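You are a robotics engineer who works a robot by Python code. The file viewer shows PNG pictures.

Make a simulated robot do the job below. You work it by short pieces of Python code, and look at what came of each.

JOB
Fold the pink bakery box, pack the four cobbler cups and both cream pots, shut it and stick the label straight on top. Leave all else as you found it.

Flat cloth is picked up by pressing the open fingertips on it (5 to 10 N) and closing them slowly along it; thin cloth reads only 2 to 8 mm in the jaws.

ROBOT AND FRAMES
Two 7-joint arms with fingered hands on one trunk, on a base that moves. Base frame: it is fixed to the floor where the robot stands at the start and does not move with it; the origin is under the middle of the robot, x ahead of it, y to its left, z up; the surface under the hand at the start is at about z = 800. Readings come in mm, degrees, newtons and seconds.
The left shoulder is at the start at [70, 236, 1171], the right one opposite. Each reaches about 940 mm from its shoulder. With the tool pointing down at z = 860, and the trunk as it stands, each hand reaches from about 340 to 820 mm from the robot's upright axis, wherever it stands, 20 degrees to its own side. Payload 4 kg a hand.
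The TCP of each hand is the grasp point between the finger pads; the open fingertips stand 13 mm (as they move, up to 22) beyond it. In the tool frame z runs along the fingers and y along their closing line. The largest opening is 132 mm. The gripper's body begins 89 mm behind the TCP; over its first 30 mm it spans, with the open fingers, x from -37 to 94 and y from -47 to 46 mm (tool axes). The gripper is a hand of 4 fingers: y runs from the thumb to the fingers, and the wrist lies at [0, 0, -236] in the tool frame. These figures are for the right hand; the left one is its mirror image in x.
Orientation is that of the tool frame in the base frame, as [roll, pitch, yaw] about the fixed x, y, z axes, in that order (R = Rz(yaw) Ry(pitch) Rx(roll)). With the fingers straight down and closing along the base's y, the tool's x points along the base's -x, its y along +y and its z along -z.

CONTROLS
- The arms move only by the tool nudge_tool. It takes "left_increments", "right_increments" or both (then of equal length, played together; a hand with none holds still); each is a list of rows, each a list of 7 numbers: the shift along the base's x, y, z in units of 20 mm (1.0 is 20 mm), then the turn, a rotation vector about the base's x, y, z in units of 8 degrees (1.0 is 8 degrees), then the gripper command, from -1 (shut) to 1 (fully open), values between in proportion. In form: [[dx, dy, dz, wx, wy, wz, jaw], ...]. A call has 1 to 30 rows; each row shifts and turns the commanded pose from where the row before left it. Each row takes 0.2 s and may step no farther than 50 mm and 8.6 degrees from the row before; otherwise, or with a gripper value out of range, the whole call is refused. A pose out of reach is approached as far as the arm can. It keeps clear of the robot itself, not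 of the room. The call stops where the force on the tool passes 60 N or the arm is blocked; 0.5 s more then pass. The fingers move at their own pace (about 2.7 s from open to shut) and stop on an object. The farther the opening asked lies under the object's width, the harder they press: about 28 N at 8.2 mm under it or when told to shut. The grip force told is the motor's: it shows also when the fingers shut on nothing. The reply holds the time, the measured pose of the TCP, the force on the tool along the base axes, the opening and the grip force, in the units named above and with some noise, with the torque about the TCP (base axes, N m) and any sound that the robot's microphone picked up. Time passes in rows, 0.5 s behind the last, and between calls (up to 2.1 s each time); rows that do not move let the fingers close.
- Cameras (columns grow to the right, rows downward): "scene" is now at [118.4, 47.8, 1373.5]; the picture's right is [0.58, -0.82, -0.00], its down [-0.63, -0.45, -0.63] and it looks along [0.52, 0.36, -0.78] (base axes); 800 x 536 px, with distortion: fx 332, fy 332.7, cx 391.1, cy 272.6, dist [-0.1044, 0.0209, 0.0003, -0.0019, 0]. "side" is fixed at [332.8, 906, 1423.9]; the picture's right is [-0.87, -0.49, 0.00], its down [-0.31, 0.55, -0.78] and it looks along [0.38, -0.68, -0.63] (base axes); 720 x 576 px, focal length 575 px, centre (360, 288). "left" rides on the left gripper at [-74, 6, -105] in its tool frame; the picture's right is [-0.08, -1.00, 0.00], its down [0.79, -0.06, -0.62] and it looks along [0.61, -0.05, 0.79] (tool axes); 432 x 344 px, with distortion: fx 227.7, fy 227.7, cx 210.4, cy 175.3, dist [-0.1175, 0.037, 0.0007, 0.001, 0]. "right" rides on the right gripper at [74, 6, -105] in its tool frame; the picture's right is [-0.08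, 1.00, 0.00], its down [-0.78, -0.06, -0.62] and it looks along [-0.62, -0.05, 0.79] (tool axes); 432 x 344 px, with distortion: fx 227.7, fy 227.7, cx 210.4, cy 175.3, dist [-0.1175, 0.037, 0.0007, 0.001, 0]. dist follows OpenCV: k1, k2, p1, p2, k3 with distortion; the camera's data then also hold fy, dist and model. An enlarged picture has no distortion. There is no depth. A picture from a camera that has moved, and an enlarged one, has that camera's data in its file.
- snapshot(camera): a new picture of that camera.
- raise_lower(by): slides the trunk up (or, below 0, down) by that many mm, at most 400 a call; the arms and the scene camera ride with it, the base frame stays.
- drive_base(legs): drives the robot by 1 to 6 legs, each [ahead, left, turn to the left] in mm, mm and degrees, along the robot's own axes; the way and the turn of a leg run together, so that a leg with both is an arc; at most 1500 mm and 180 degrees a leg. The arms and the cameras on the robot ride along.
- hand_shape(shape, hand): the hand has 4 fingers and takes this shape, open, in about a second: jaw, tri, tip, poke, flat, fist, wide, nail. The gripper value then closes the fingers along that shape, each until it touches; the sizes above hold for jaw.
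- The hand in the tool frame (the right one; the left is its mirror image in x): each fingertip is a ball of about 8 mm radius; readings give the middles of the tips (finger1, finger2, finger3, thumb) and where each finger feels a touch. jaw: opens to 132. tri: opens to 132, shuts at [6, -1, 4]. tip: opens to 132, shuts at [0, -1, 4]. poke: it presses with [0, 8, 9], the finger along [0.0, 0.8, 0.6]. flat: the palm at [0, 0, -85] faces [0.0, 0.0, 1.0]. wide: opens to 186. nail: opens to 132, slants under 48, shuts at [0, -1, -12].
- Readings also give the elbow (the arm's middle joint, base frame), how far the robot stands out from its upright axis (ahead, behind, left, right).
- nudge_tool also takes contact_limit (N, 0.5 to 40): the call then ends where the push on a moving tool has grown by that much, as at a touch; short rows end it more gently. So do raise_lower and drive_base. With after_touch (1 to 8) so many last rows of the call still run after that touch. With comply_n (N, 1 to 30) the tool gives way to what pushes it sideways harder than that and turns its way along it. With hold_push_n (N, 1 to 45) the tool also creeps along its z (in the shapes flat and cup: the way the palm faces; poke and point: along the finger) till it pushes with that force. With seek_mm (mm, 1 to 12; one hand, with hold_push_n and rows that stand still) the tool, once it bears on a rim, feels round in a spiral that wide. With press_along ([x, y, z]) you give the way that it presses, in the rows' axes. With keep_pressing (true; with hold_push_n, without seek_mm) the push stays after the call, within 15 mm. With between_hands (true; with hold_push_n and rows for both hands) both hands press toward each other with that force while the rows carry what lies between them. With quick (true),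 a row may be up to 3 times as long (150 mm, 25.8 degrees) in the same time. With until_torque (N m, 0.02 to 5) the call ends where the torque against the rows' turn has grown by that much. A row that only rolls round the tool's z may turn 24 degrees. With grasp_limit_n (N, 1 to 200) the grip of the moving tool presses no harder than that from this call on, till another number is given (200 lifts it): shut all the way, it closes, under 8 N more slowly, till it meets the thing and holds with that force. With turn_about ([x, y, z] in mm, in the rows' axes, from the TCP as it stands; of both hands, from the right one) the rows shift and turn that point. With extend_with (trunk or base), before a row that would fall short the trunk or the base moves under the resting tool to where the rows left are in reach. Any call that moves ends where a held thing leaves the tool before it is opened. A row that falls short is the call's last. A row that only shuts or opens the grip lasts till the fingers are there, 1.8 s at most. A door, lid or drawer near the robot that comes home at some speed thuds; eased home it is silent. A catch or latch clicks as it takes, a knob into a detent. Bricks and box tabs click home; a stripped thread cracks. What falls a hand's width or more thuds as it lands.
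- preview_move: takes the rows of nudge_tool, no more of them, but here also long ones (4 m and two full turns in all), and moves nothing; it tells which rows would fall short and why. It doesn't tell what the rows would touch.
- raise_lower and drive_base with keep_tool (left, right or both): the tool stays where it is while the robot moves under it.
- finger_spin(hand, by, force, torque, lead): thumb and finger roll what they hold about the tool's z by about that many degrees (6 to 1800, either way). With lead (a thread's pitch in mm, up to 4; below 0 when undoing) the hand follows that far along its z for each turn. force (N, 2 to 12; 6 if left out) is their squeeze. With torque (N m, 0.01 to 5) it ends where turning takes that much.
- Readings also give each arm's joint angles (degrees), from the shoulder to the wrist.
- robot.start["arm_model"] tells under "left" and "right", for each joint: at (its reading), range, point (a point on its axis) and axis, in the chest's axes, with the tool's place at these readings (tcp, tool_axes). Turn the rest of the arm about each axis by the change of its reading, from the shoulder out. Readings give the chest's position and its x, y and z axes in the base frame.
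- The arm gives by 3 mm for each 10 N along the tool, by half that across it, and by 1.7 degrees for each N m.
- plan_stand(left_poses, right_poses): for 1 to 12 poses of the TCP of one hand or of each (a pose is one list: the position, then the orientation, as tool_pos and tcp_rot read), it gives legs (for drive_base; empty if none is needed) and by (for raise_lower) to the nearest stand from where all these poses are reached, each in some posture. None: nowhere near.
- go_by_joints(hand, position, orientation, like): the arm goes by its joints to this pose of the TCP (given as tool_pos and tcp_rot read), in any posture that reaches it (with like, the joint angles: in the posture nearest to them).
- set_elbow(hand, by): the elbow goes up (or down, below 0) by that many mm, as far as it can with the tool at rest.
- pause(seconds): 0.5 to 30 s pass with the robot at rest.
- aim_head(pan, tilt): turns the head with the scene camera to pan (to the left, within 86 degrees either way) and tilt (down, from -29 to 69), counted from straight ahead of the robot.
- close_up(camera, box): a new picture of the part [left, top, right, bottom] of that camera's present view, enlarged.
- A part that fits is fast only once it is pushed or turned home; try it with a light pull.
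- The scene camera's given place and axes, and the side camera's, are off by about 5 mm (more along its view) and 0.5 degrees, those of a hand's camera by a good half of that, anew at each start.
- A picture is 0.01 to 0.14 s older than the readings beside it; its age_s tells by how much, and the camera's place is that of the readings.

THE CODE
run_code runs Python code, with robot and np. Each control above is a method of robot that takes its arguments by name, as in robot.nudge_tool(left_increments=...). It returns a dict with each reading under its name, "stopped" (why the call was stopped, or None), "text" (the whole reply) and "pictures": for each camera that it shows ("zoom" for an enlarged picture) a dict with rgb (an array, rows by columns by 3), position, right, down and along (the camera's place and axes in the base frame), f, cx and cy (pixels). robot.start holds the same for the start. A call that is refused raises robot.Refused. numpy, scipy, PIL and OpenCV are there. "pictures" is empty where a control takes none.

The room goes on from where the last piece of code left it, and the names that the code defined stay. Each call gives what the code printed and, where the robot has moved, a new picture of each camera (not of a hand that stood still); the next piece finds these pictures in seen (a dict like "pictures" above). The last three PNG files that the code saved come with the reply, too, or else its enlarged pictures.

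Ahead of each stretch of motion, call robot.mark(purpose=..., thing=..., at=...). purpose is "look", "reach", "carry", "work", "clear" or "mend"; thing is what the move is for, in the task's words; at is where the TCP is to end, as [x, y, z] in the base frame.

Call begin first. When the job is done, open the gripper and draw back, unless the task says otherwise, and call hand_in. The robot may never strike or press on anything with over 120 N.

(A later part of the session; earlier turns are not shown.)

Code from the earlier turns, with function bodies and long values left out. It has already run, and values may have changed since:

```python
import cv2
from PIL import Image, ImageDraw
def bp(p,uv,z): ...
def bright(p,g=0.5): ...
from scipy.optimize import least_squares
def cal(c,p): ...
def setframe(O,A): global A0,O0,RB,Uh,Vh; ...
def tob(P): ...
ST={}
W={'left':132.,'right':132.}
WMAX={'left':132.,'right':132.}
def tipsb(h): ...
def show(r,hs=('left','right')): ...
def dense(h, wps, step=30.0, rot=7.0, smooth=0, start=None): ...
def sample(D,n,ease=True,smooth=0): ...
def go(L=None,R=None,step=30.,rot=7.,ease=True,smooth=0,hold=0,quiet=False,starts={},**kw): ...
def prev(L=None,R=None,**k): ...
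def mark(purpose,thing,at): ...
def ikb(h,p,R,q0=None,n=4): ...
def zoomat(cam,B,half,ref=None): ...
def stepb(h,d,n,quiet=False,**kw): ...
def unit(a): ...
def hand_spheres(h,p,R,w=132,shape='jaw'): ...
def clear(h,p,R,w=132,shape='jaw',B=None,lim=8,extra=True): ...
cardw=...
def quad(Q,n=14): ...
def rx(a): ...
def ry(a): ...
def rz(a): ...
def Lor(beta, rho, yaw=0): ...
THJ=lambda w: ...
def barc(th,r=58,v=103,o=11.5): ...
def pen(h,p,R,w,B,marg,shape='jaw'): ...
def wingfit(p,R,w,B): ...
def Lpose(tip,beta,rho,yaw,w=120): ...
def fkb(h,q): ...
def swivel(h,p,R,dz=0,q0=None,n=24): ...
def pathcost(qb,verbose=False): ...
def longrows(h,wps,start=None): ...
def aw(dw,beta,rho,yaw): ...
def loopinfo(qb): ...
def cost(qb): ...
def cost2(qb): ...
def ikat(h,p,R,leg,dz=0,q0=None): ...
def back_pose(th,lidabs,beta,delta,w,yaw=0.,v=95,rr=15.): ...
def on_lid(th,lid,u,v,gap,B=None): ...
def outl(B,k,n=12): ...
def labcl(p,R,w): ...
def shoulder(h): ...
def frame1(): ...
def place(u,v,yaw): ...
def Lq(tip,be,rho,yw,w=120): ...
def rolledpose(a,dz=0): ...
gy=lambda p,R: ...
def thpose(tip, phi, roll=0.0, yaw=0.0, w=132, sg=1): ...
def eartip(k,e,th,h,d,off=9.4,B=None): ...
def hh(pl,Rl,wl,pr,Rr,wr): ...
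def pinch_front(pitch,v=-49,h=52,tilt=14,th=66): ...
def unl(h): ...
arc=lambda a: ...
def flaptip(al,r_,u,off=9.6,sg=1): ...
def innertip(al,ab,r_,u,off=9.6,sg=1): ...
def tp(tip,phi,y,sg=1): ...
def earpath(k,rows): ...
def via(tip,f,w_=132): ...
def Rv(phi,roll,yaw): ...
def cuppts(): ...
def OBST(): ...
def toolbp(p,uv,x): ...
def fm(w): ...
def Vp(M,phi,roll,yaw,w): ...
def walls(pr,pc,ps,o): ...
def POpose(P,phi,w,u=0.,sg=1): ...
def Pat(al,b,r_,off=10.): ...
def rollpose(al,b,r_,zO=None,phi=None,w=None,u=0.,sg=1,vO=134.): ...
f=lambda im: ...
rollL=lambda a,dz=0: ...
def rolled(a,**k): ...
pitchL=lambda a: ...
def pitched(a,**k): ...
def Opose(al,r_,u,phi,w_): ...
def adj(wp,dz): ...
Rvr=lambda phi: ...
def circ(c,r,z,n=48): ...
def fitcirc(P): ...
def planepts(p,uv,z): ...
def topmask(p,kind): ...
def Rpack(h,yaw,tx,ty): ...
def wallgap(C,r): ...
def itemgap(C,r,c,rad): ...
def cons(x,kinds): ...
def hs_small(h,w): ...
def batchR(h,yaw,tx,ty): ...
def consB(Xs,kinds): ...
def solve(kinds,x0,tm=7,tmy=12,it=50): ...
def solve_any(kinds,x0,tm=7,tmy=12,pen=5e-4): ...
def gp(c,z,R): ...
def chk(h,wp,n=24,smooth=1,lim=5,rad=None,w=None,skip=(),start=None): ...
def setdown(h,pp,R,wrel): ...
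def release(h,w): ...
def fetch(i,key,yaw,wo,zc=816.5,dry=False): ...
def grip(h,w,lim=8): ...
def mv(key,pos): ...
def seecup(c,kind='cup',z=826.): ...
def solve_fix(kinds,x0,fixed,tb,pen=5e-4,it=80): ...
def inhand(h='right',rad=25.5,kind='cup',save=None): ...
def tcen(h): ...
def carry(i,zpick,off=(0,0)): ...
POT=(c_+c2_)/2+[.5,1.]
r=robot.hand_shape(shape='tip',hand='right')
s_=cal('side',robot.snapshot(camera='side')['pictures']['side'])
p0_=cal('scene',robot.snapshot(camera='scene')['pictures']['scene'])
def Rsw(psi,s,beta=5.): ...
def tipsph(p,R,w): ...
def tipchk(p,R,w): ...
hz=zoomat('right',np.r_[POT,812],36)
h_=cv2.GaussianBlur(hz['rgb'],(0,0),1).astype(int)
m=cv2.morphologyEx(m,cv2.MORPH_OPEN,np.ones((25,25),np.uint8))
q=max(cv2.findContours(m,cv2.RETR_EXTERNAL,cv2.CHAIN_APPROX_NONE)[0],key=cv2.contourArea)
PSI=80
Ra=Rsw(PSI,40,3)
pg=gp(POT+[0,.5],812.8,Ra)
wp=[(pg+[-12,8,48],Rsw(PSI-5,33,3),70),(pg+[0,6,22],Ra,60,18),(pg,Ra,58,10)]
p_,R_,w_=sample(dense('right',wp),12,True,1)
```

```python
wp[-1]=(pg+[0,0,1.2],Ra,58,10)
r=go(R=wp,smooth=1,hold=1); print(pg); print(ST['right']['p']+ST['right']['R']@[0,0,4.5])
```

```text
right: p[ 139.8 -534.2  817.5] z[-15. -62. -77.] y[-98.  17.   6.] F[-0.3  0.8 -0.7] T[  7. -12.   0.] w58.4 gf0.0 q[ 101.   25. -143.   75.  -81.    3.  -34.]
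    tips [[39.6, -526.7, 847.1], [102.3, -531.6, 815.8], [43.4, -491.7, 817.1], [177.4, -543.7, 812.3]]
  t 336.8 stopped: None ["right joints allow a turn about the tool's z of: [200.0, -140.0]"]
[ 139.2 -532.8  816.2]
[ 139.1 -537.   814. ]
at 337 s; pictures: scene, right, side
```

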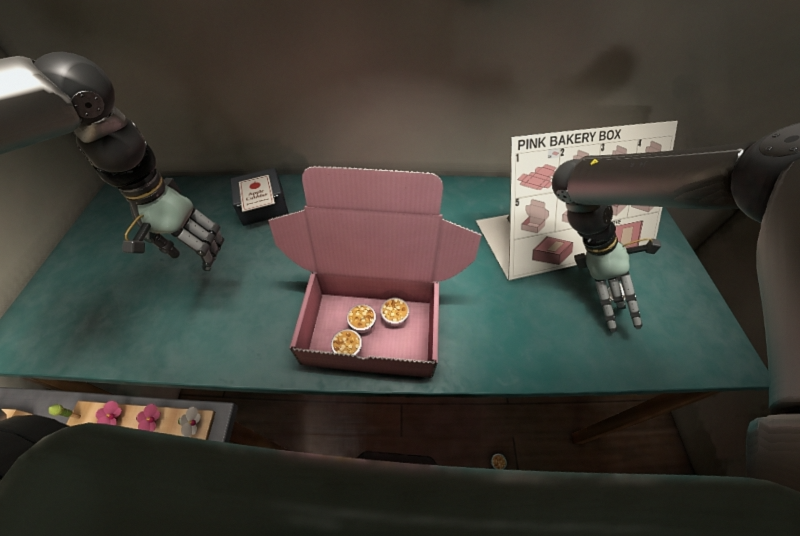

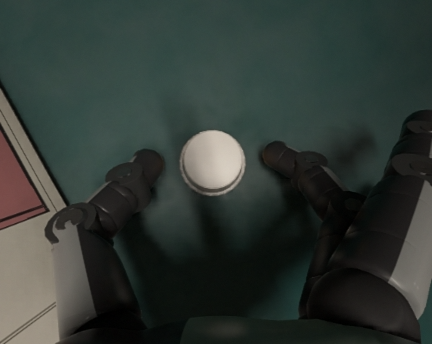

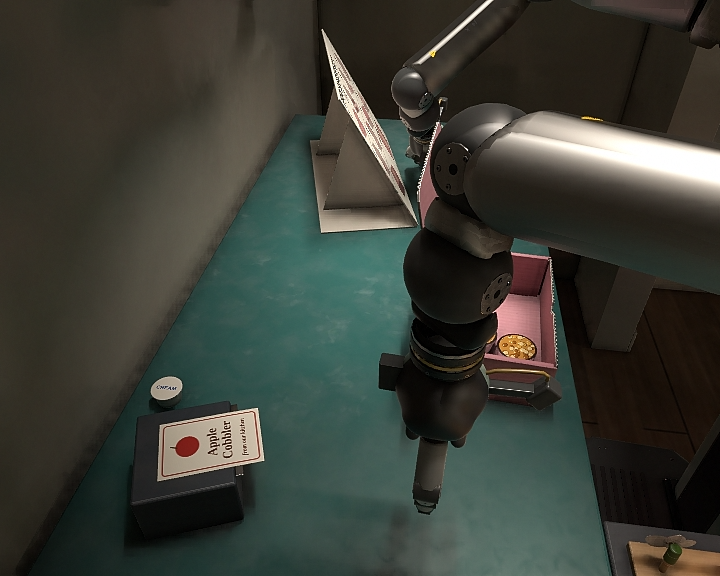

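```python
def pinchpt(h='right'): t=tipsb(h); return (t[1]+t[3])/2
r=go(R=[(ST['right']['p']+[0,1.5,-1.],None,50)],ease=False,quiet=True,grasp_limit_n=5)
r=grip('right',0,5); print(pinchpt())
```

```text
right: p[ 140.4 -530.7  816.2] z[-15. -62. -77.] y[-98.  18.   5.] F[ 0.1 -1.1  0.5] T[ 41.  -2. -10.] w33.2 gf2.4 q[ 101.   25. -142.   75.  -81.    3.  -34.]
    tips [[45.2, -528.2, 841.1], [116.0, -530.5, 813.7], [49.3, -492.4, 812.1], [166.5, -536.6, 812.4]]
  t 338.9 stopped: None ['left_mean force: [-0.12, -0.01, 0.1]', 'right_mean force: [0.19, -0.05, 1.27]', 'right_touch: [-, [0.2, 17.5, 6.6], -, [-0.7, -22.1, 7.8]]', "right joints allow a turn about the tool's z of: [200.0, -140.0]"]
[ 141.2 -533.5  813. ]
at 339 s; pictures: scene, right, side
```

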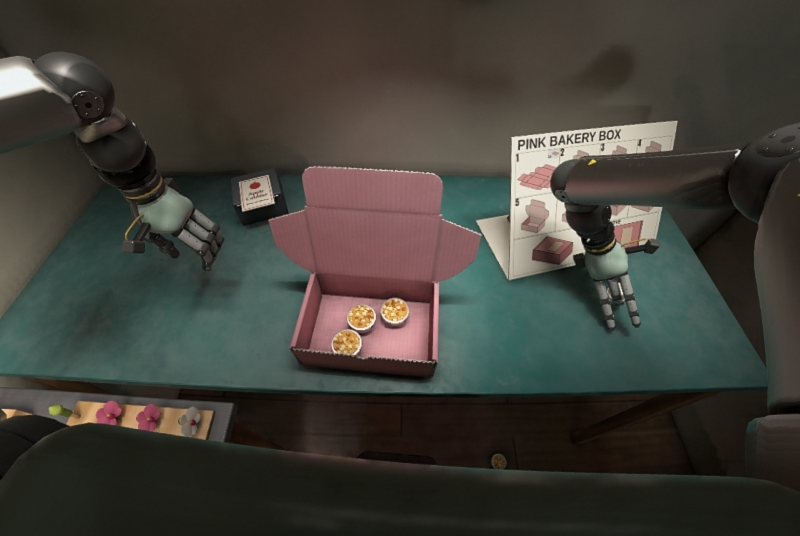

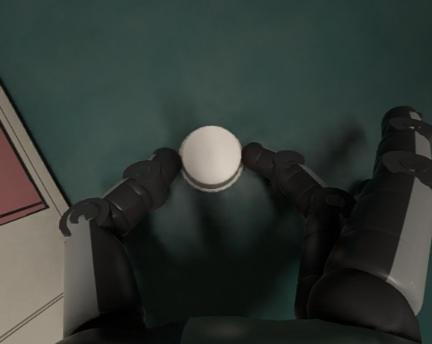

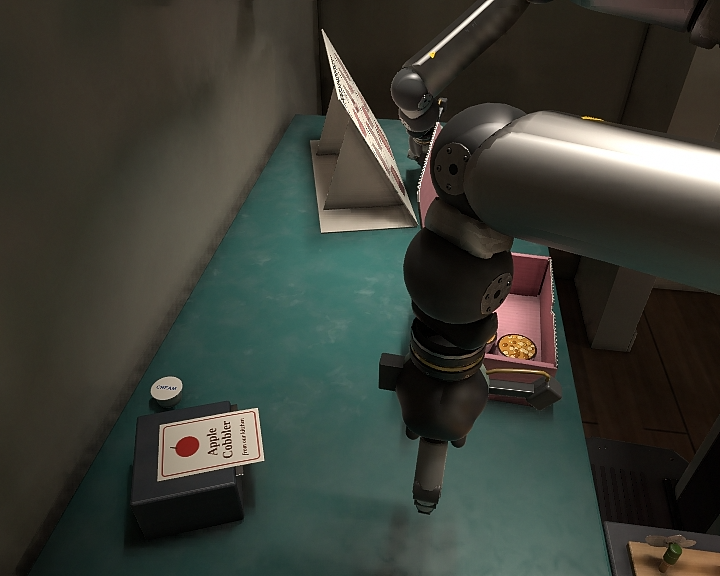

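```python
print(ST['right']['tips'])
TP=ST['right']['tips']; pc=(TP[1]+TP[3])/2+[0,-.5,0]
def gq(c,z,R): return np.r_[c[:2],z]-R@pc
c0=pinchpt(); P2=np.array([122,-505.])
def swing(c0,c1,ss,zs,beta):
    wp=[]
    for t,s,z,b in zip(np.linspace(0,1,len(ss)),ss,zs,beta):
        R=Rsw(PSI,s,b); c=c0[:2]*(1-t)+c1[:2]*t; p=gq(c,z,R); wp.append((p,R,None,8))
        print(s,z,'tips z',(p+TP@R.T)[:,2].round(1),tipchk(p,R,35))
    return wp
wp=swing(c0,P2,[38,20,0,-20,-40,-52],[820,828,829,828,825,822],[3,3,3,3,4,4])
prev(R=wp,rot=6)
```

```text
[[ 23.6  95.4  -6.1]
 [  0.7  23.9   5.5]
 [-22.6  96.   -6.7]
 [ -0.6 -26.9   2.6]]
38 820 tips z [847.6 820.6 819.7 819.4] ({'f+0d': 13.4, 'thd': 9.9, 'spare': 12.6}, 41)
20 828 tips z [850.7 828.2 835.5 827.8] ({}, 56)
0 829 tips z [844.2 828.9 844.9 829.1] ({}, 66)
-20 828 tips z [834.6 827.8 851.  828.3] ({}, 70)
-40 825 tips z [824.4 825.3 854.6 824.8] ({}, 71)
-52 822 tips z [816.5 822.4 853.2 821.7] ({'thd': 11.5, 'spare': 10.3}, 71)
every row is in reach
right fingertips at the last pose, as now bent (base frame): [[646.0, -237.0, 817.0], [714.0, -206.0, 824.0], [644.0, -210.0, 854.0], [765.0, -201.0, 821.0]]
at 339 s; pictures: scene, side
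```

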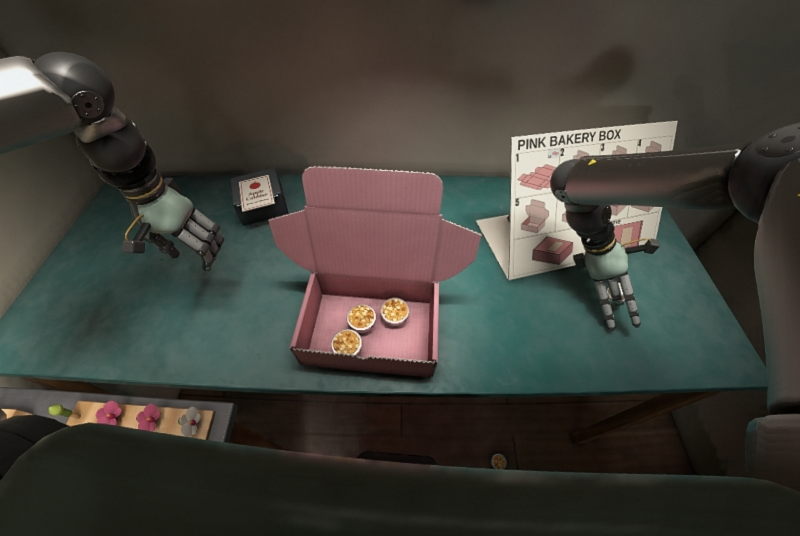

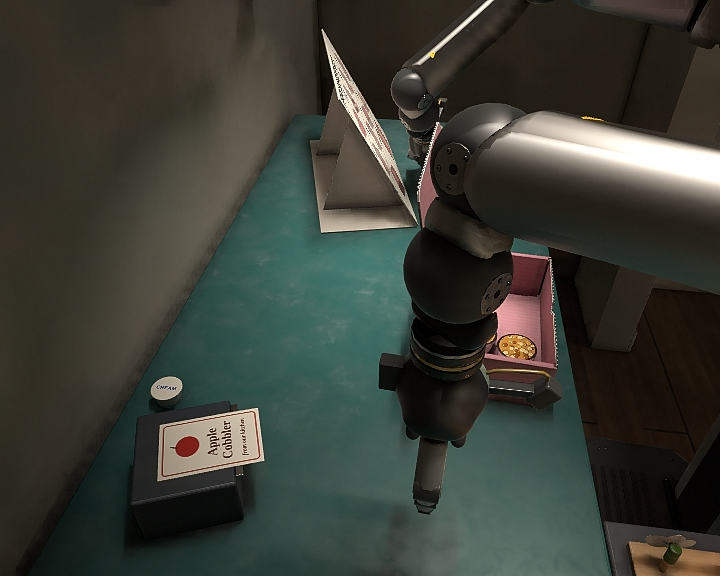

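```python
wp=swing(c0,P2,[39,20,0,-20,-40,-53],[821,832,834,833,829,824],[3,3,3,3,4,4])
r=go(R=wp,rot=6); print(pinchpt())
```

```text
39 821 tips z [848.8 821.6 820.2 820.4] ({'thd': 10.9, 'spare': 13.2}, 41)
20 832 tips z [854.7 832.2 839.5 831.8] ({}, 58)
0 834 tips z [849.2 833.9 849.9 834.1] ({}, 69)
-20 833 tips z [839.6 832.8 856.  833.3] ({}, 72)
-40 829 tips z [828.4 829.3 858.6 828.8] ({}, 72)
-53 824 tips z [818.1 824.4 855.3 823.7] ({'thd': 13.5, 'spare': 11.9}, 72)
right: p[ 117.9 -509.   827. ] z[ 10.  80. -60.] y[-98.  17.   7.] F[-0.6 -0.  -0.9] T[ -9. -29. -30.] w32.9 gf3.0 q[  85.   66. -117.   62.  -47.   65.  -69.]
    tips [[24.8, -509.9, 816.7], [94.8, -500.9, 824.7], [26.3, -484.6, 855.4], [145.6, -510.8, 823.5]]
  t 343.5 stopped: None ['right_touch: [-, [0.6, 17.1, 7.4], -, [0.0, -19.6, 6.4]]', "right joints allow a turn about the tool's z of: [270.0, -130.0]"]
[ 120.2 -505.8  824.1]
at 343 s; pictures: scene, right, side
```

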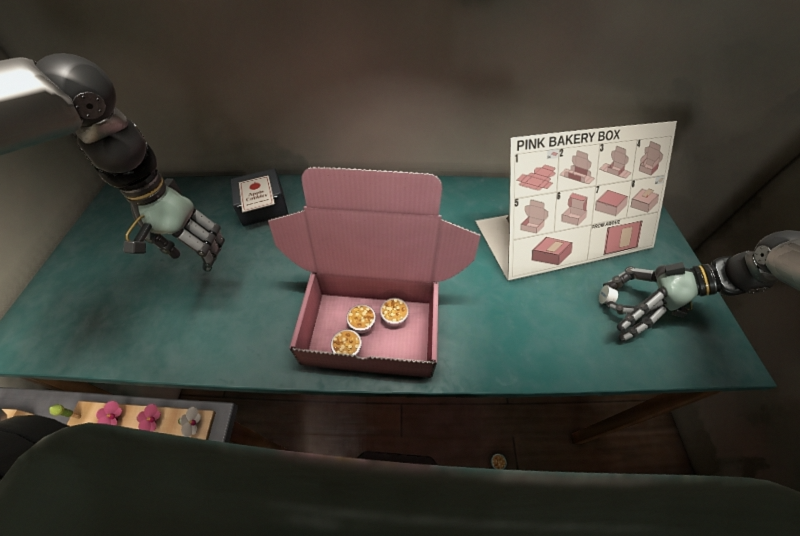

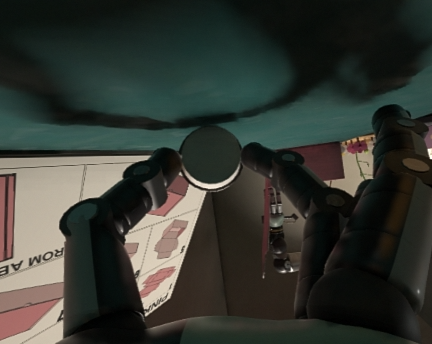

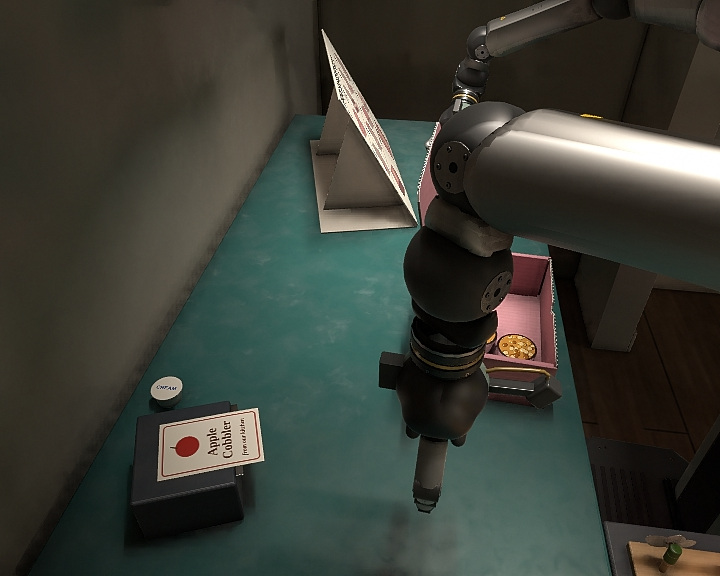

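```python
r=stepb('right',[0,0,-4.5],3); print(pinchpt())
r=release('right',46); show(r,['right'])
a=zoomat('scene',pinchpt(),22); Image.fromarray(a['rgb']).save('a.png')
```

```text
right: p[ 119.7 -508.7  822.6] z[ 10.  80. -60.] y[-98.  17.   7.] F[-0.4 -0.6  0.6] T[ 48. -15.  10.] w32.9 gf3.0 q[  84.   66. -117.   62.  -46.   65.  -69.]
    tips [[26.7, -509.6, 812.3], [96.7, -500.6, 820.3], [28.2, -484.4, 851.0], [147.5, -510.5, 819.1]]
  t 344.5 stopped: None ['right_touch: [-, [-0.4, 18.2, 6.9], -, [-0.7, -19.5, 5.4]]', "right joints allow a turn about the tool's z of: [270.0, -130.0]"]
[ 122.1 -505.6  819.7]
right: p[ 119.5 -508.3  822.5] z[ 10.  80. -60.] y[-98.  17.   7.] F[ 0.6  0.3 -0.4] T[0. 0. 0.] w45.6 gf0.0 q[  84.   66. -117.   62.  -46.   65.  -69.]
    tips [[16.7, -512.4, 816.8], [89.7, -497.6, 820.8], [25.5, -484.9, 852.4], [152.6, -510.9, 817.5]]
  t 346.0 stopped: None ['left_mean force: [0.0, 0.1, 0.06]', 'right_mean force: [-0.23, 0.0, 0.25]', "right joints allow a turn about the tool's z of: [270.0, -130.0]"]
at 346 s; pictures: scene, right, side, a.png
```

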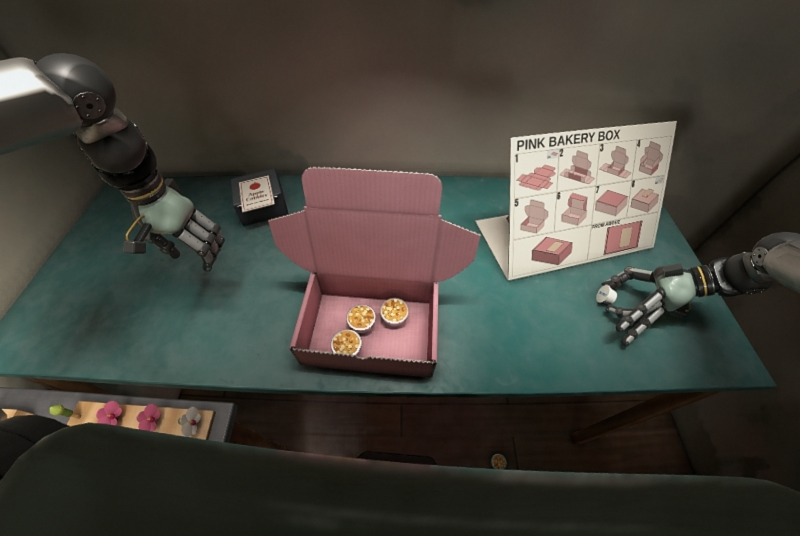

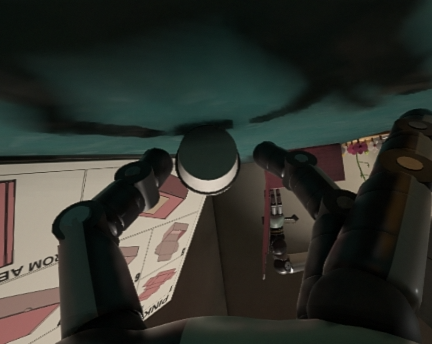

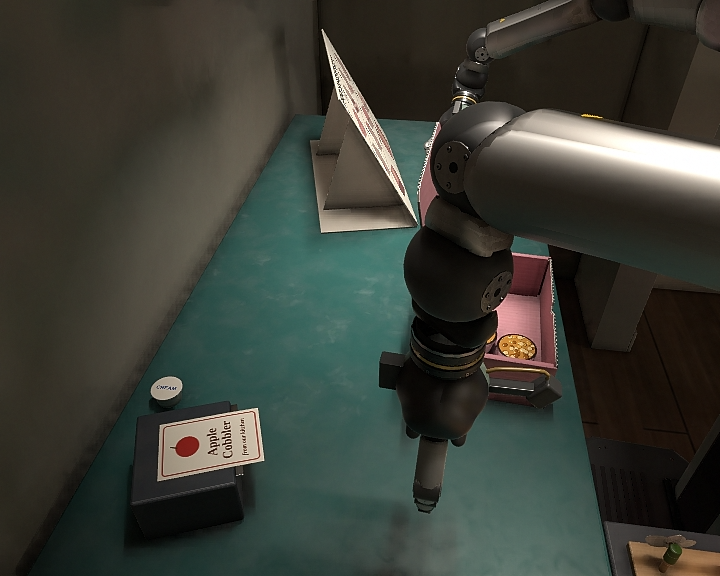

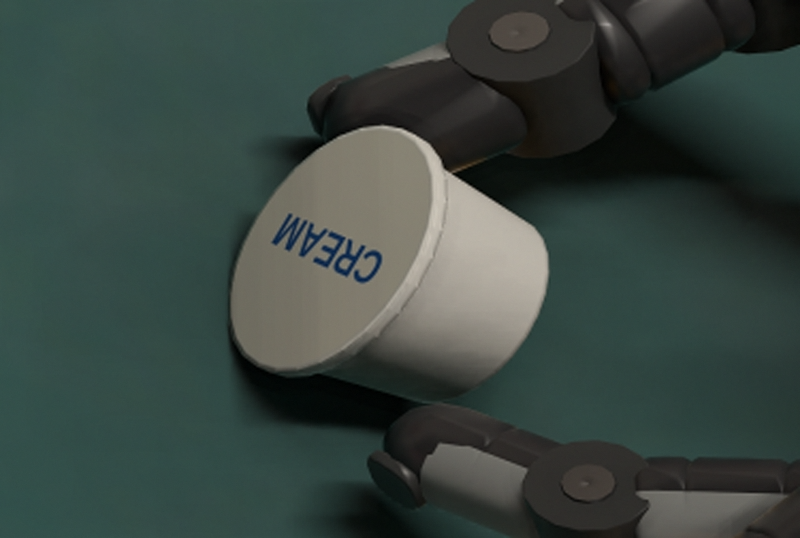

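```python
pts=np.array([[385,126],[335,137],[275,190],[238,255],[232,320],[255,362],[295,376],[345,358],[400,295],[432,215],[425,155]],float)
D=(np.outer((pts[:,0]-a['cx'])/a['f'],a['right'])+np.outer((pts[:,1]-a['cy'])/a['f'],a['down'])+np.array(a['along']))@RB; o=tob(a['position'])
def axn(az,el): return np.array([np.cos(np.radians(el))*np.cos(np.radians(az)),np.cos(np.radians(el))*np.sin(np.radians(az)),np.sin(np.radians(el))])
def res_(x):
    n=axn(x[2],x[3]); c=np.r_[x[:2],799.3+20.9*np.cos(np.radians(x[3]))]; t=((c-o)@n)/(D@n); return np.linalg.norm(o+D*t[:,None]-c,axis=1)-20.6
s_=least_squares(res_,[122,-493,80,11]); print(s_.x,np.abs(s_.fun).mean())
x=s_.x; n=axn(x[2],x[3]); lidc=np.r_[x[:2],799.3+20.9*np.cos(np.radians(x[3]))]; pc2=lidc-10*n+[0.3,1.2,0]; print(pc2,pinchpt())
```

```text
[ 123.6 -492.8   77.4   12.3] 0.25046381185045
[ 121.8 -501.1  817.6] [ 121.2 -504.3  819.1]
at 346 s; pictures: none, as the robot has not moved
```

```python
PSI=78
wp=[]
for s,z,w in ((-48,823,60),(-25,828,64),(0,829,64),(20,825,62),(33,818.3,54)):
    R=Rsw(PSI,s,3); wp.append((gq(pc2,z,R),R,w,10))
prev(R=wp)
r=go(R=wp,rot=7.5,hold=1); print(pinchpt(),pc2)
```

```text
every row is in reach
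right fingertips at the last pose, as now bent (base frame): [[640.0, -219.0, 848.0], [706.0, -203.0, 818.0], [637.0, -182.0, 821.0], [770.0, -196.0, 817.0]]
right: p[ 119.5 -498.4  820.7] z[-16. -53. -83.] y[-98.  21.   5.] F[0.5 0.3 0. ] T[ 16. -15.  10.] w54.5 gf0.1 q[ 103.   29. -138.   84.  -81.    4.  -28.]
    tips [[18.5, -489.6, 848.6], [84.0, -493.6, 818.9], [24.4, -451.3, 824.0], [154.6, -507.6, 816.2]]
  t 350.2 stopped: None ["right joints allow a turn about the tool's z of: [200.0, -140.0]"]
[ 119.3 -500.6  817.6] [ 121.8 -501.1  817.6]
at 350 s; pictures: scene, right, side
```

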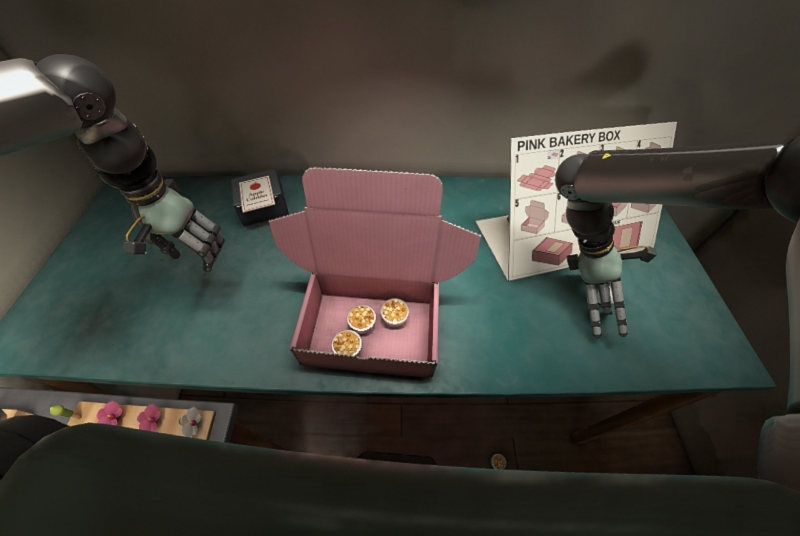

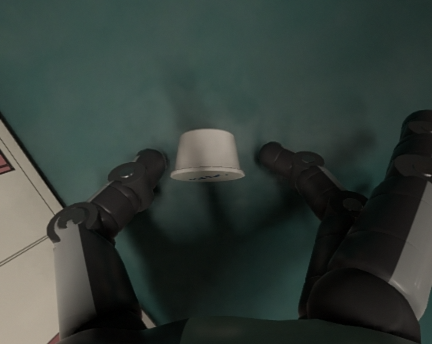

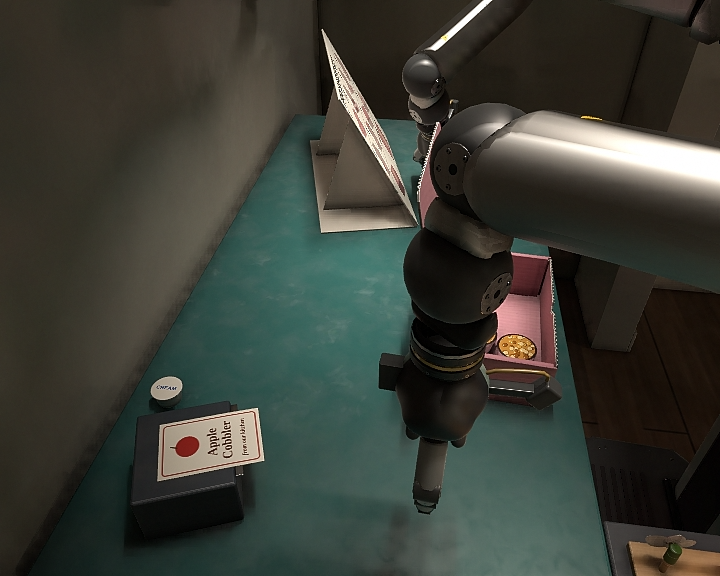

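```python
r=go(R=[(ST['right']['p']+[2.5,-.5,0],None,48)],ease=False,quiet=True,grasp_limit_n=5)
r=grip('right',0,5); print(pinchpt())
TP=ST['right']['tips']; pc=(TP[1]+TP[3])/2+[0,-.5,0]; c0=pinchpt(); P3=np.array([45,-320.])
wp=[]
for t,s,z,b in zip([0,.06,.25,.55,.85,1],[31,15,-5,-25,-40,-44],[824,829,830,828,824,819],[3,3,3,4,5,5]):
    R=Rsw(PSI,s,b); p=gq(c0[:2]*(1-t)+P3*t,z,R); wp.append((p,R,None,15 if t>0 else 6)); print(s,(p+TP@R.T)[:,2].round(1),tipchk(p,R,35))
prev(R=wp,rot=6)
if ST['right']['gf']>1.5 and ST['right']['w']>28:
    r=go(R=wp,rot=6); print(pinchpt())
```

```text
right: p[ 123.1 -498.4  820.6] z[-16. -53. -83.] y[-98.  21.   5.] F[-0.6 -0.2 -0.4] T[ -5. -51.  20.] w35.6 gf5.1 q[ 103.   29. -138.   83.  -81.    4.  -29.]
    tips [[27.1, -493.8, 843.3], [98.0, -496.3, 818.2], [34.3, -456.6, 817.6], [148.6, -506.0, 817.0]]
  t 352.4 stopped: None ['left_mean force: [0.06, -0.37, 0.08]', 'right_mean force: [-0.05, 0.1, 0.06]', 'right_touch: [-, [-0.5, 19.8, 3.2], -, [-1.7, -19.2, 2.2]]', "right joints allow a turn about the tool's z of: [200.0, -140.0]"]
[ 123.3 -501.1  817.6]
31 [849.3 824.6 825.2 823.5] ({'thd': 13.5}, 52)
15 [849.7 829.4 837.1 828.6] ({}, 63)
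-5 [843.2 830.4 846.4 829.7] ({}, 74)
-25 [834.4 828.9 853.  827.2] ({}, 78)
-40 [825.7 825.4 854.5 822.7] ({'thd': 13.2}, 81)
-44 [819.1 820.5 850.3 817.6] ({'f+0d': 13.6, 'thd': 8.2, 'spare': 12.8}, 82)
every row is in reach
right fingertips at the last pose, as now bent (base frame): [[518.0, -80.0, 820.0], [586.0, -50.0, 822.0], [518.0, -47.0, 852.0], [638.0, -47.0, 819.0]]
right: p[  42.6 -325.3  821.2] z[  8.  70. -71.] y[-98.  20.   8.] F[-0.  -0.1  0. ] T[10. -3. 10.] w34.1 gf5.2 q[  91.   77. -119.  110.  -34.   25.  -40.]
    tips [[-45.0, -323.0, 811.7], [18.6, -317.3, 819.3], [-33.6, -291.7, 843.3], [68.3, -327.8, 816.1]]
  t 356.5 stopped: None ['right_touch: [-, [-1.4, 19.7, 3.7], -, [-2.2, -18.9, 3.7]]', "right joints allow a turn about the tool's z of: [210.0, -130.0]"]
[  43.5 -322.6  817.7]
at 357 s; pictures: scene, right, side
```

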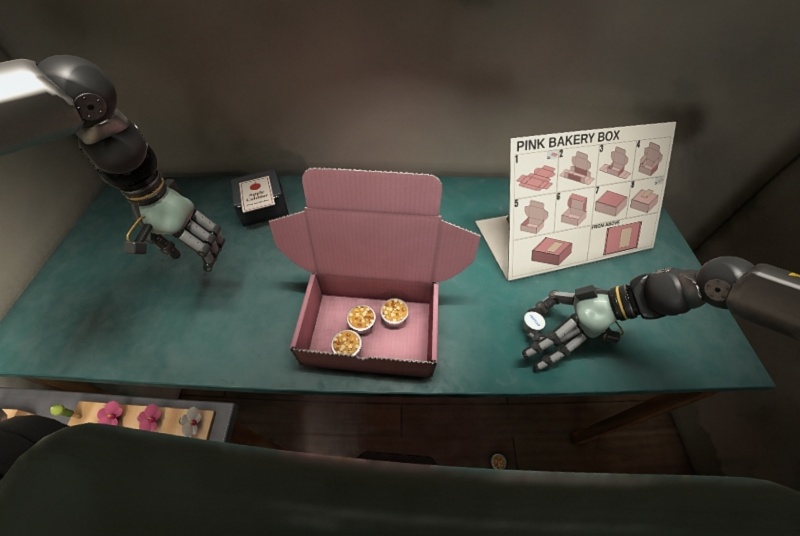

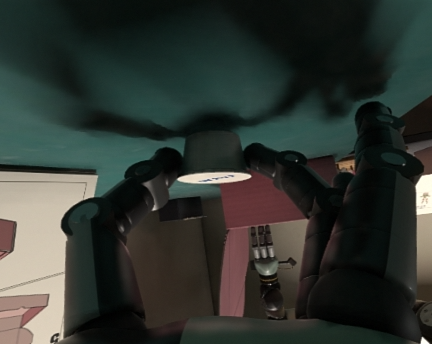

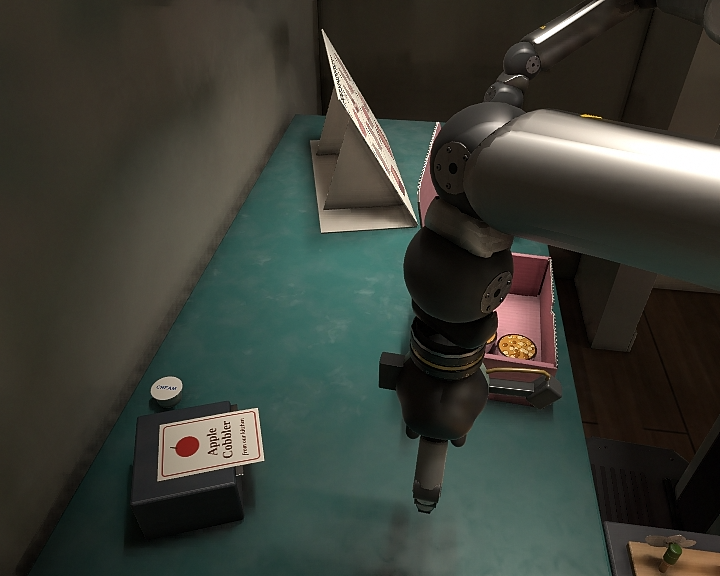

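```python
TP=ST['right']['tips']; pc=(TP[1]+TP[3])/2+[0,-.5,0]; c0=pinchpt()
R=Rsw(PSI,-37,4.5); p=gq(c0,812.6,R); print((p+TP@R.T)[:,2].round(1))
r=go(R=[(p,R,None,2)],rot=3,ease=False); print(pinchpt())
r=release('right',56)
Rj=Rpack('right',78,0,0)
r=go(R=[(gq(c0,820,Rsw(PSI,-25,3)),Rsw(PSI,-25,3),66,10),(np.r_[c0[:2],826],Rj,80,10)],rot=7.5)
```

```text
[808.6 814.1 835.7 811.2]
right: p[  41.6 -322.3  818.6] z[  7.  59. -80.] y[-98.  21.   7.] F[-0.2 -0.4 -0.3] T[ 10.  -3. -20.] w34.1 gf5.1 q[  94.   74. -119.  113.  -40.   18.  -37.]
    tips [[-46.2, -321.7, 810.6], [17.6, -314.7, 816.1], [-34.4, -286.3, 837.3], [67.3, -325.4, 813.4]]
  t 358.1 stopped: None ['right_touch: [-, [-1.7, 18.3, 4.2], -, [-1.9, -18.5, 2.6]]', "right joints allow a turn about the tool's z of: [210.0, -140.0]"]
[  42.4 -320.1  814.8]
right: p[  45.1 -321.8  826.3] z[   0.    1. -100.] y[-98.  21.   0.] F[ 0.5 -0.6  0.6] T[  0.   0. -10.] w78.5 gf0.0 q[ 104.   48. -121.  118.  -67.   -1.  -11.]
    tips [[-54.4, -323.8, 834.1], [-2.0, -311.9, 821.0], [-50.3, -277.1, 838.7], [93.4, -332.0, 822.0]]
  t 361.6 stopped: None ["right joints allow a turn about the tool's z of: [180.0, -160.0]"]
at 362 s; pictures: scene, right, side
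```

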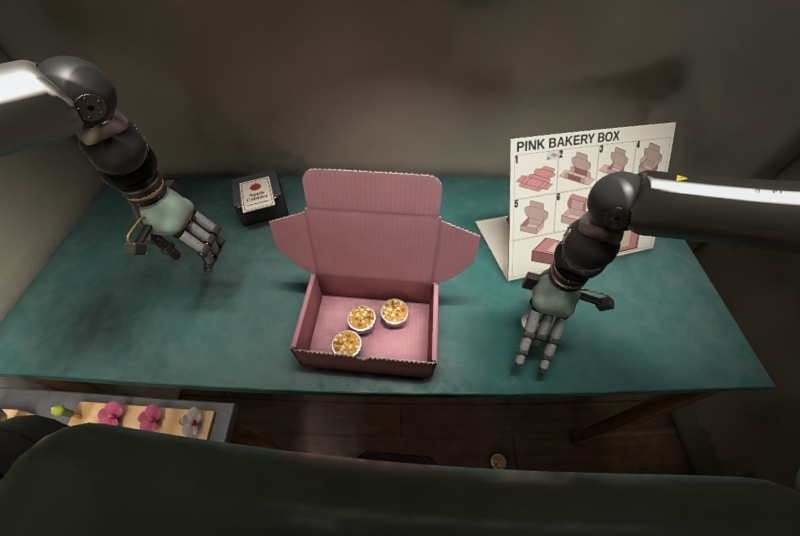

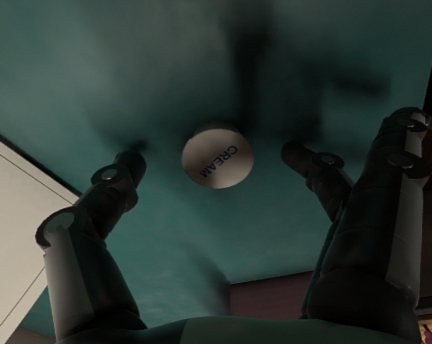

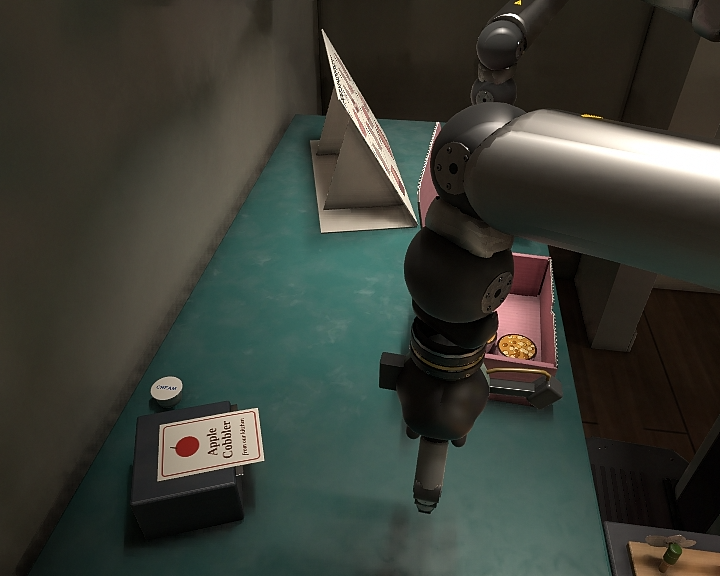

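```python
hz=zoomat('right',np.r_[43,-321,820],50)
h_=cv2.GaussianBlur(hz['rgb'],(0,0),1).astype(int); m=((h_[...,0]>h_[...,1]*1.02)&(h_[...,0]>25)).astype(np.uint8); m=cv2.morphologyEx(m,cv2.MORPH_OPEN,np.ones((7,7),np.uint8))
q=max(cv2.findContours(m,cv2.RETR_EXTERNAL,cv2.CHAIN_APPROX_NONE)[0],key=cv2.contourArea); hull=cv2.convexHull(q)[:,0]; cc,rr,e=fitcirc(tob(planepts(hz,hull,822.5))); print(cc,2*rr,e)
im=np.ascontiguousarray(bright(hz,.6)); cv2.polylines(im,[hull],True,(0,255,0),1); Image.fromarray(im).save('a.png')
r=robot.hand_shape(shape='jaw',hand='right'); W['right']=132.; show(r,['right'])
```

```text
[  40.6 -319.4] 41.631161091710396 0.07168668131561393
right: p[  45.2 -321.4  826.1] z[   0.    1. -100.] y[-98.  21.   0.] F[ 0.3  0.6 -0.6] T[ 52. -37.  30.] w131.6 gf0.1 q[ 104.   48. -121.  118.  -67.   -1.  -11.]
    tips [[-32.7, -327.5, 821.1], [-26.0, -305.9, 820.7], [-23.6, -283.5, 821.8], [118.7, -338.0, 821.9]]
  t 362.5 stopped: None []
at 363 s; pictures: scene, right, side, a.png
```

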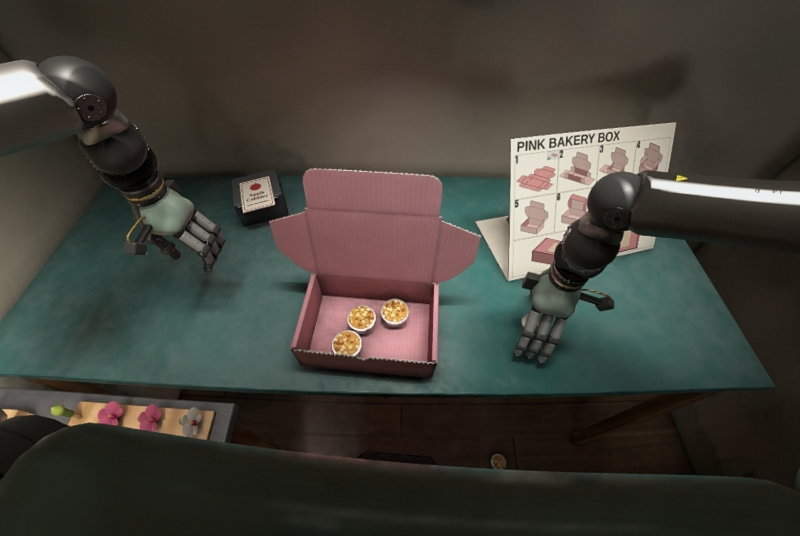

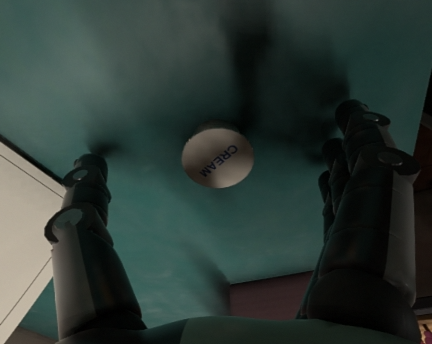

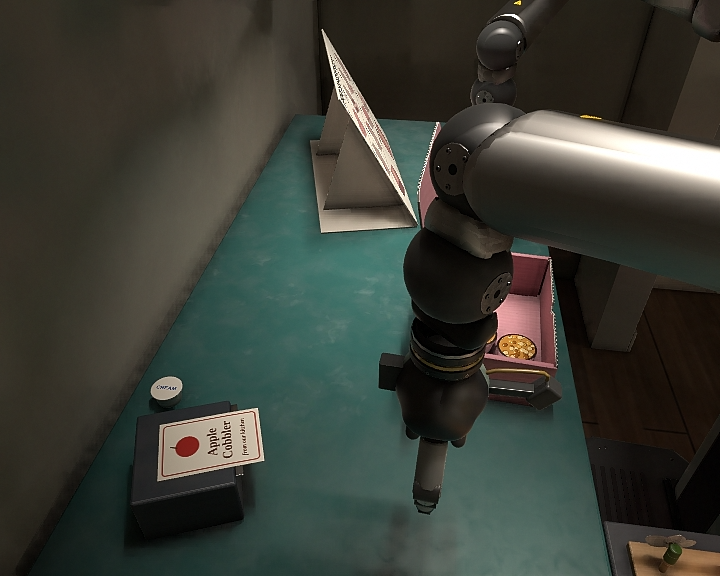

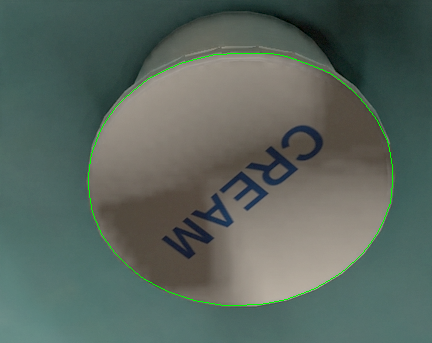

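```python
r=go(R=[(np.array([42.3,-320,820.3]),Rj,52)],ease=False,quiet=True)
r=grip('right',26,4); zpick=ST['right']['p'][2]
mark('carry','right cream pot',[0,-80.5,823])
r=go(R=[(ST['right']['p']+[0,0,10],None,None)],step=5,ease=False)
```

```text
right: p[  41.5 -322.   820.2] z[  -1.    0. -100.] y[-98.  20.   1.] F[-0.7 -0.4 -0.3] T[-34. -42.  10.] w34.3 gf4.3 q[ 103.   48. -121.  118.  -67.   -2.  -11.]
    tips [[14.9, -340.4, 815.7], [15.5, -316.6, 814.3], [24.3, -295.0, 815.9], [67.7, -327.0, 816.8]]
  t 366.5 stopped: None ['left_mean force: [-0.14, -0.27, -0.06]', 'right_mean force: [-0.19, -0.05, -0.08]', 'right_touch: [-, [0.8, 20.9, 4.6], -, [0.2, -19.0, 2.2]]', "right joints allow a turn about the tool's z of: [180.0, -160.0]"]
right: p[  41.5 -322.7  830.9] z[  -0.   -1. -100.] y[-98.  20.  -0.] F[-0.1  0.3  0.1] T[  0.   0. -10.] w33.8 gf4.1 q[ 105.   48. -121.  118.  -69.   -1.  -10.]
    tips [[14.9, -341.2, 826.5], [15.3, -317.6, 825.3], [24.3, -295.8, 826.3], [67.7, -327.8, 827.6]]
  t 367.3 stopped: None ['right_touch: [-, [-0.3, 20.2, 4.1], -, [0.0, -18.8, 2.2]]', "right joints allow a turn about the tool's z of: [180.0, -160.0]"]
at 367 s; pictures: scene, right, side
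```

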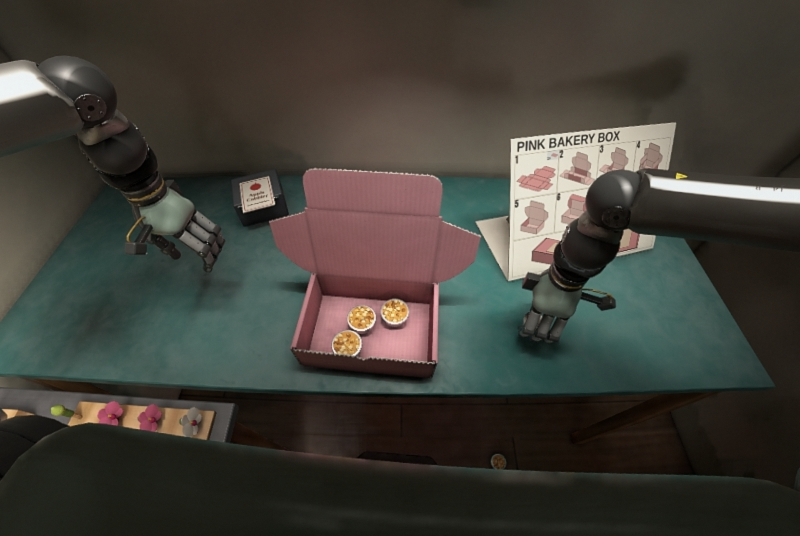

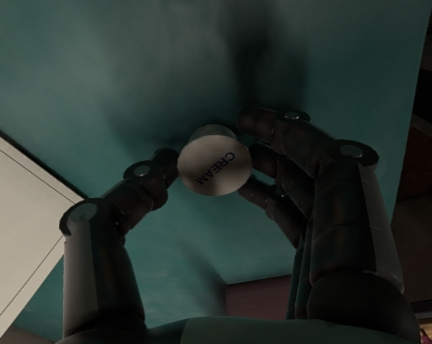

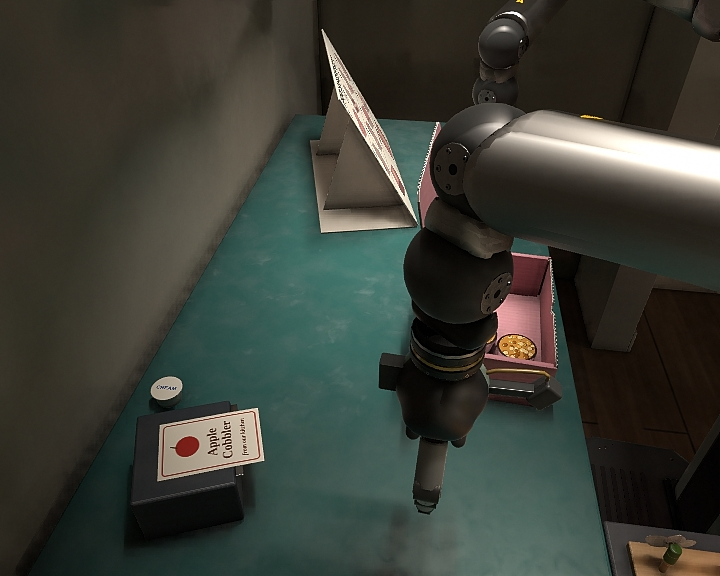

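```python
pp=np.array([0,-80.5,zpick+2.7])
wp=[(np.array([10,-225,842]),Rj,None),(np.array([0,-178,905]),Rj,None),(np.array([0,-150,921]),Rj,None),(np.array([0,-84,921]),Rj,None),(np.array([0,-80,890]),Rj,None,17),(pp+[0,0,30],Rj,None,16)]
chk('right',wp,rad=20.7,w=36,skip=('cream1',),lim=4,n=21)
r=go(R=wp,step=20,smooth=1); print(pp)
```

```text
right: p[ -0.8 -79.2 851.2] z[   0.    1. -100.] y[-98.  21.  -0.] F[ 0.2 -0.7 -0.5] T[ 3. 10.  0.] w33.8 gf4.0 q[ 104.   10. -112.  114.  -66.    5.   24.]
    tips [[-27.4, -97.7, 846.4], [-27.0, -74.0, 845.6], [-18.0, -52.2, 847.0], [25.4, -84.3, 847.9]]
  t 371.8 stopped: None ['right_touch: [-, [-0.4, 21.0, 4.1], -, [0.0, -19.0, 2.8]]', "right joints allow a turn about the tool's z of: [150.0, -210.0]"]
[  0.  -80.5 822.9]
at 372 s; pictures: scene, right, side
```

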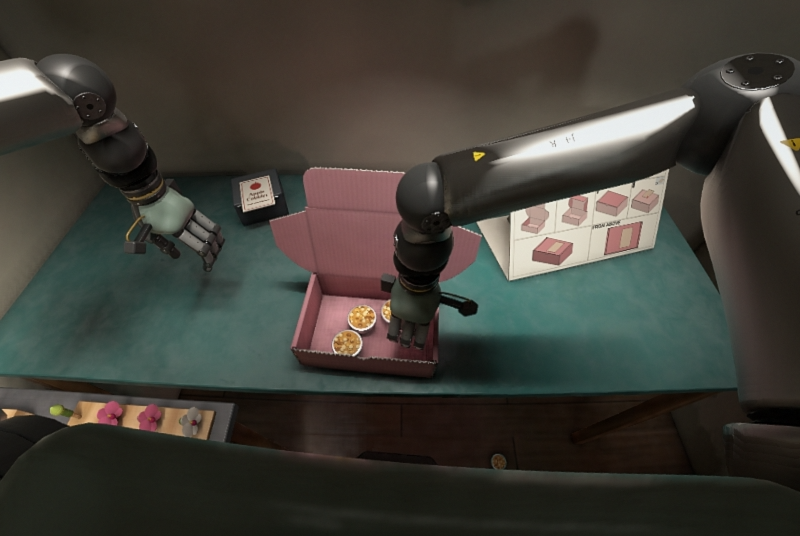

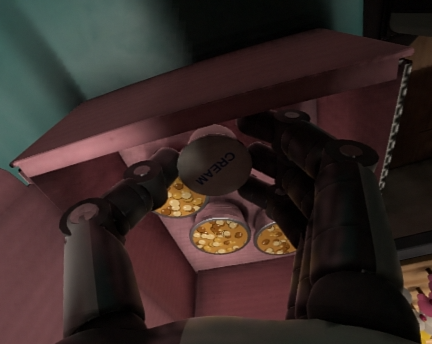

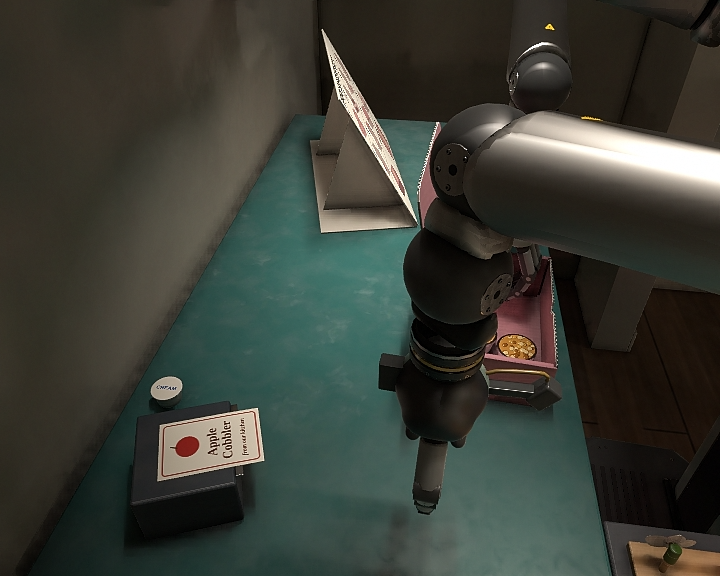

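```python
r=setdown('right',np.array([0,-81.5,822.4]),Rj,47)
mark('clear','right cream pot',[0,-81,920])
r=release('right',47); show(r,['right']); mv('cream1',ST['right']['p'])
```

```text
down [ -0.3 -81.1 823.2] [-0.  -0.1  0.1] None []
right: p[ -0.5 -81.  823.5] z[  -0.   -0. -100.] y[-98.  21.  -0.] F[-0.2  0.4 -0.1] T[  4. -22.  20.] w47.2 gf0.2 q[ 101.    9. -115.  112.  -65.    2.   24.]
    tips [[-34.8, -96.4, 819.2], [-31.9, -74.8, 818.4], [-25.1, -52.4, 818.4], [31.2, -87.5, 820.1]]
  t 374.2 stopped: None ['left_mean force: [-0.07, -0.06, 0.07]', 'right_mean force: [-0.18, -0.16, -0.12]', "right joints allow a turn about the tool's z of: [150.0, -210.0]"]
at 374 s; pictures: scene, right, side
```

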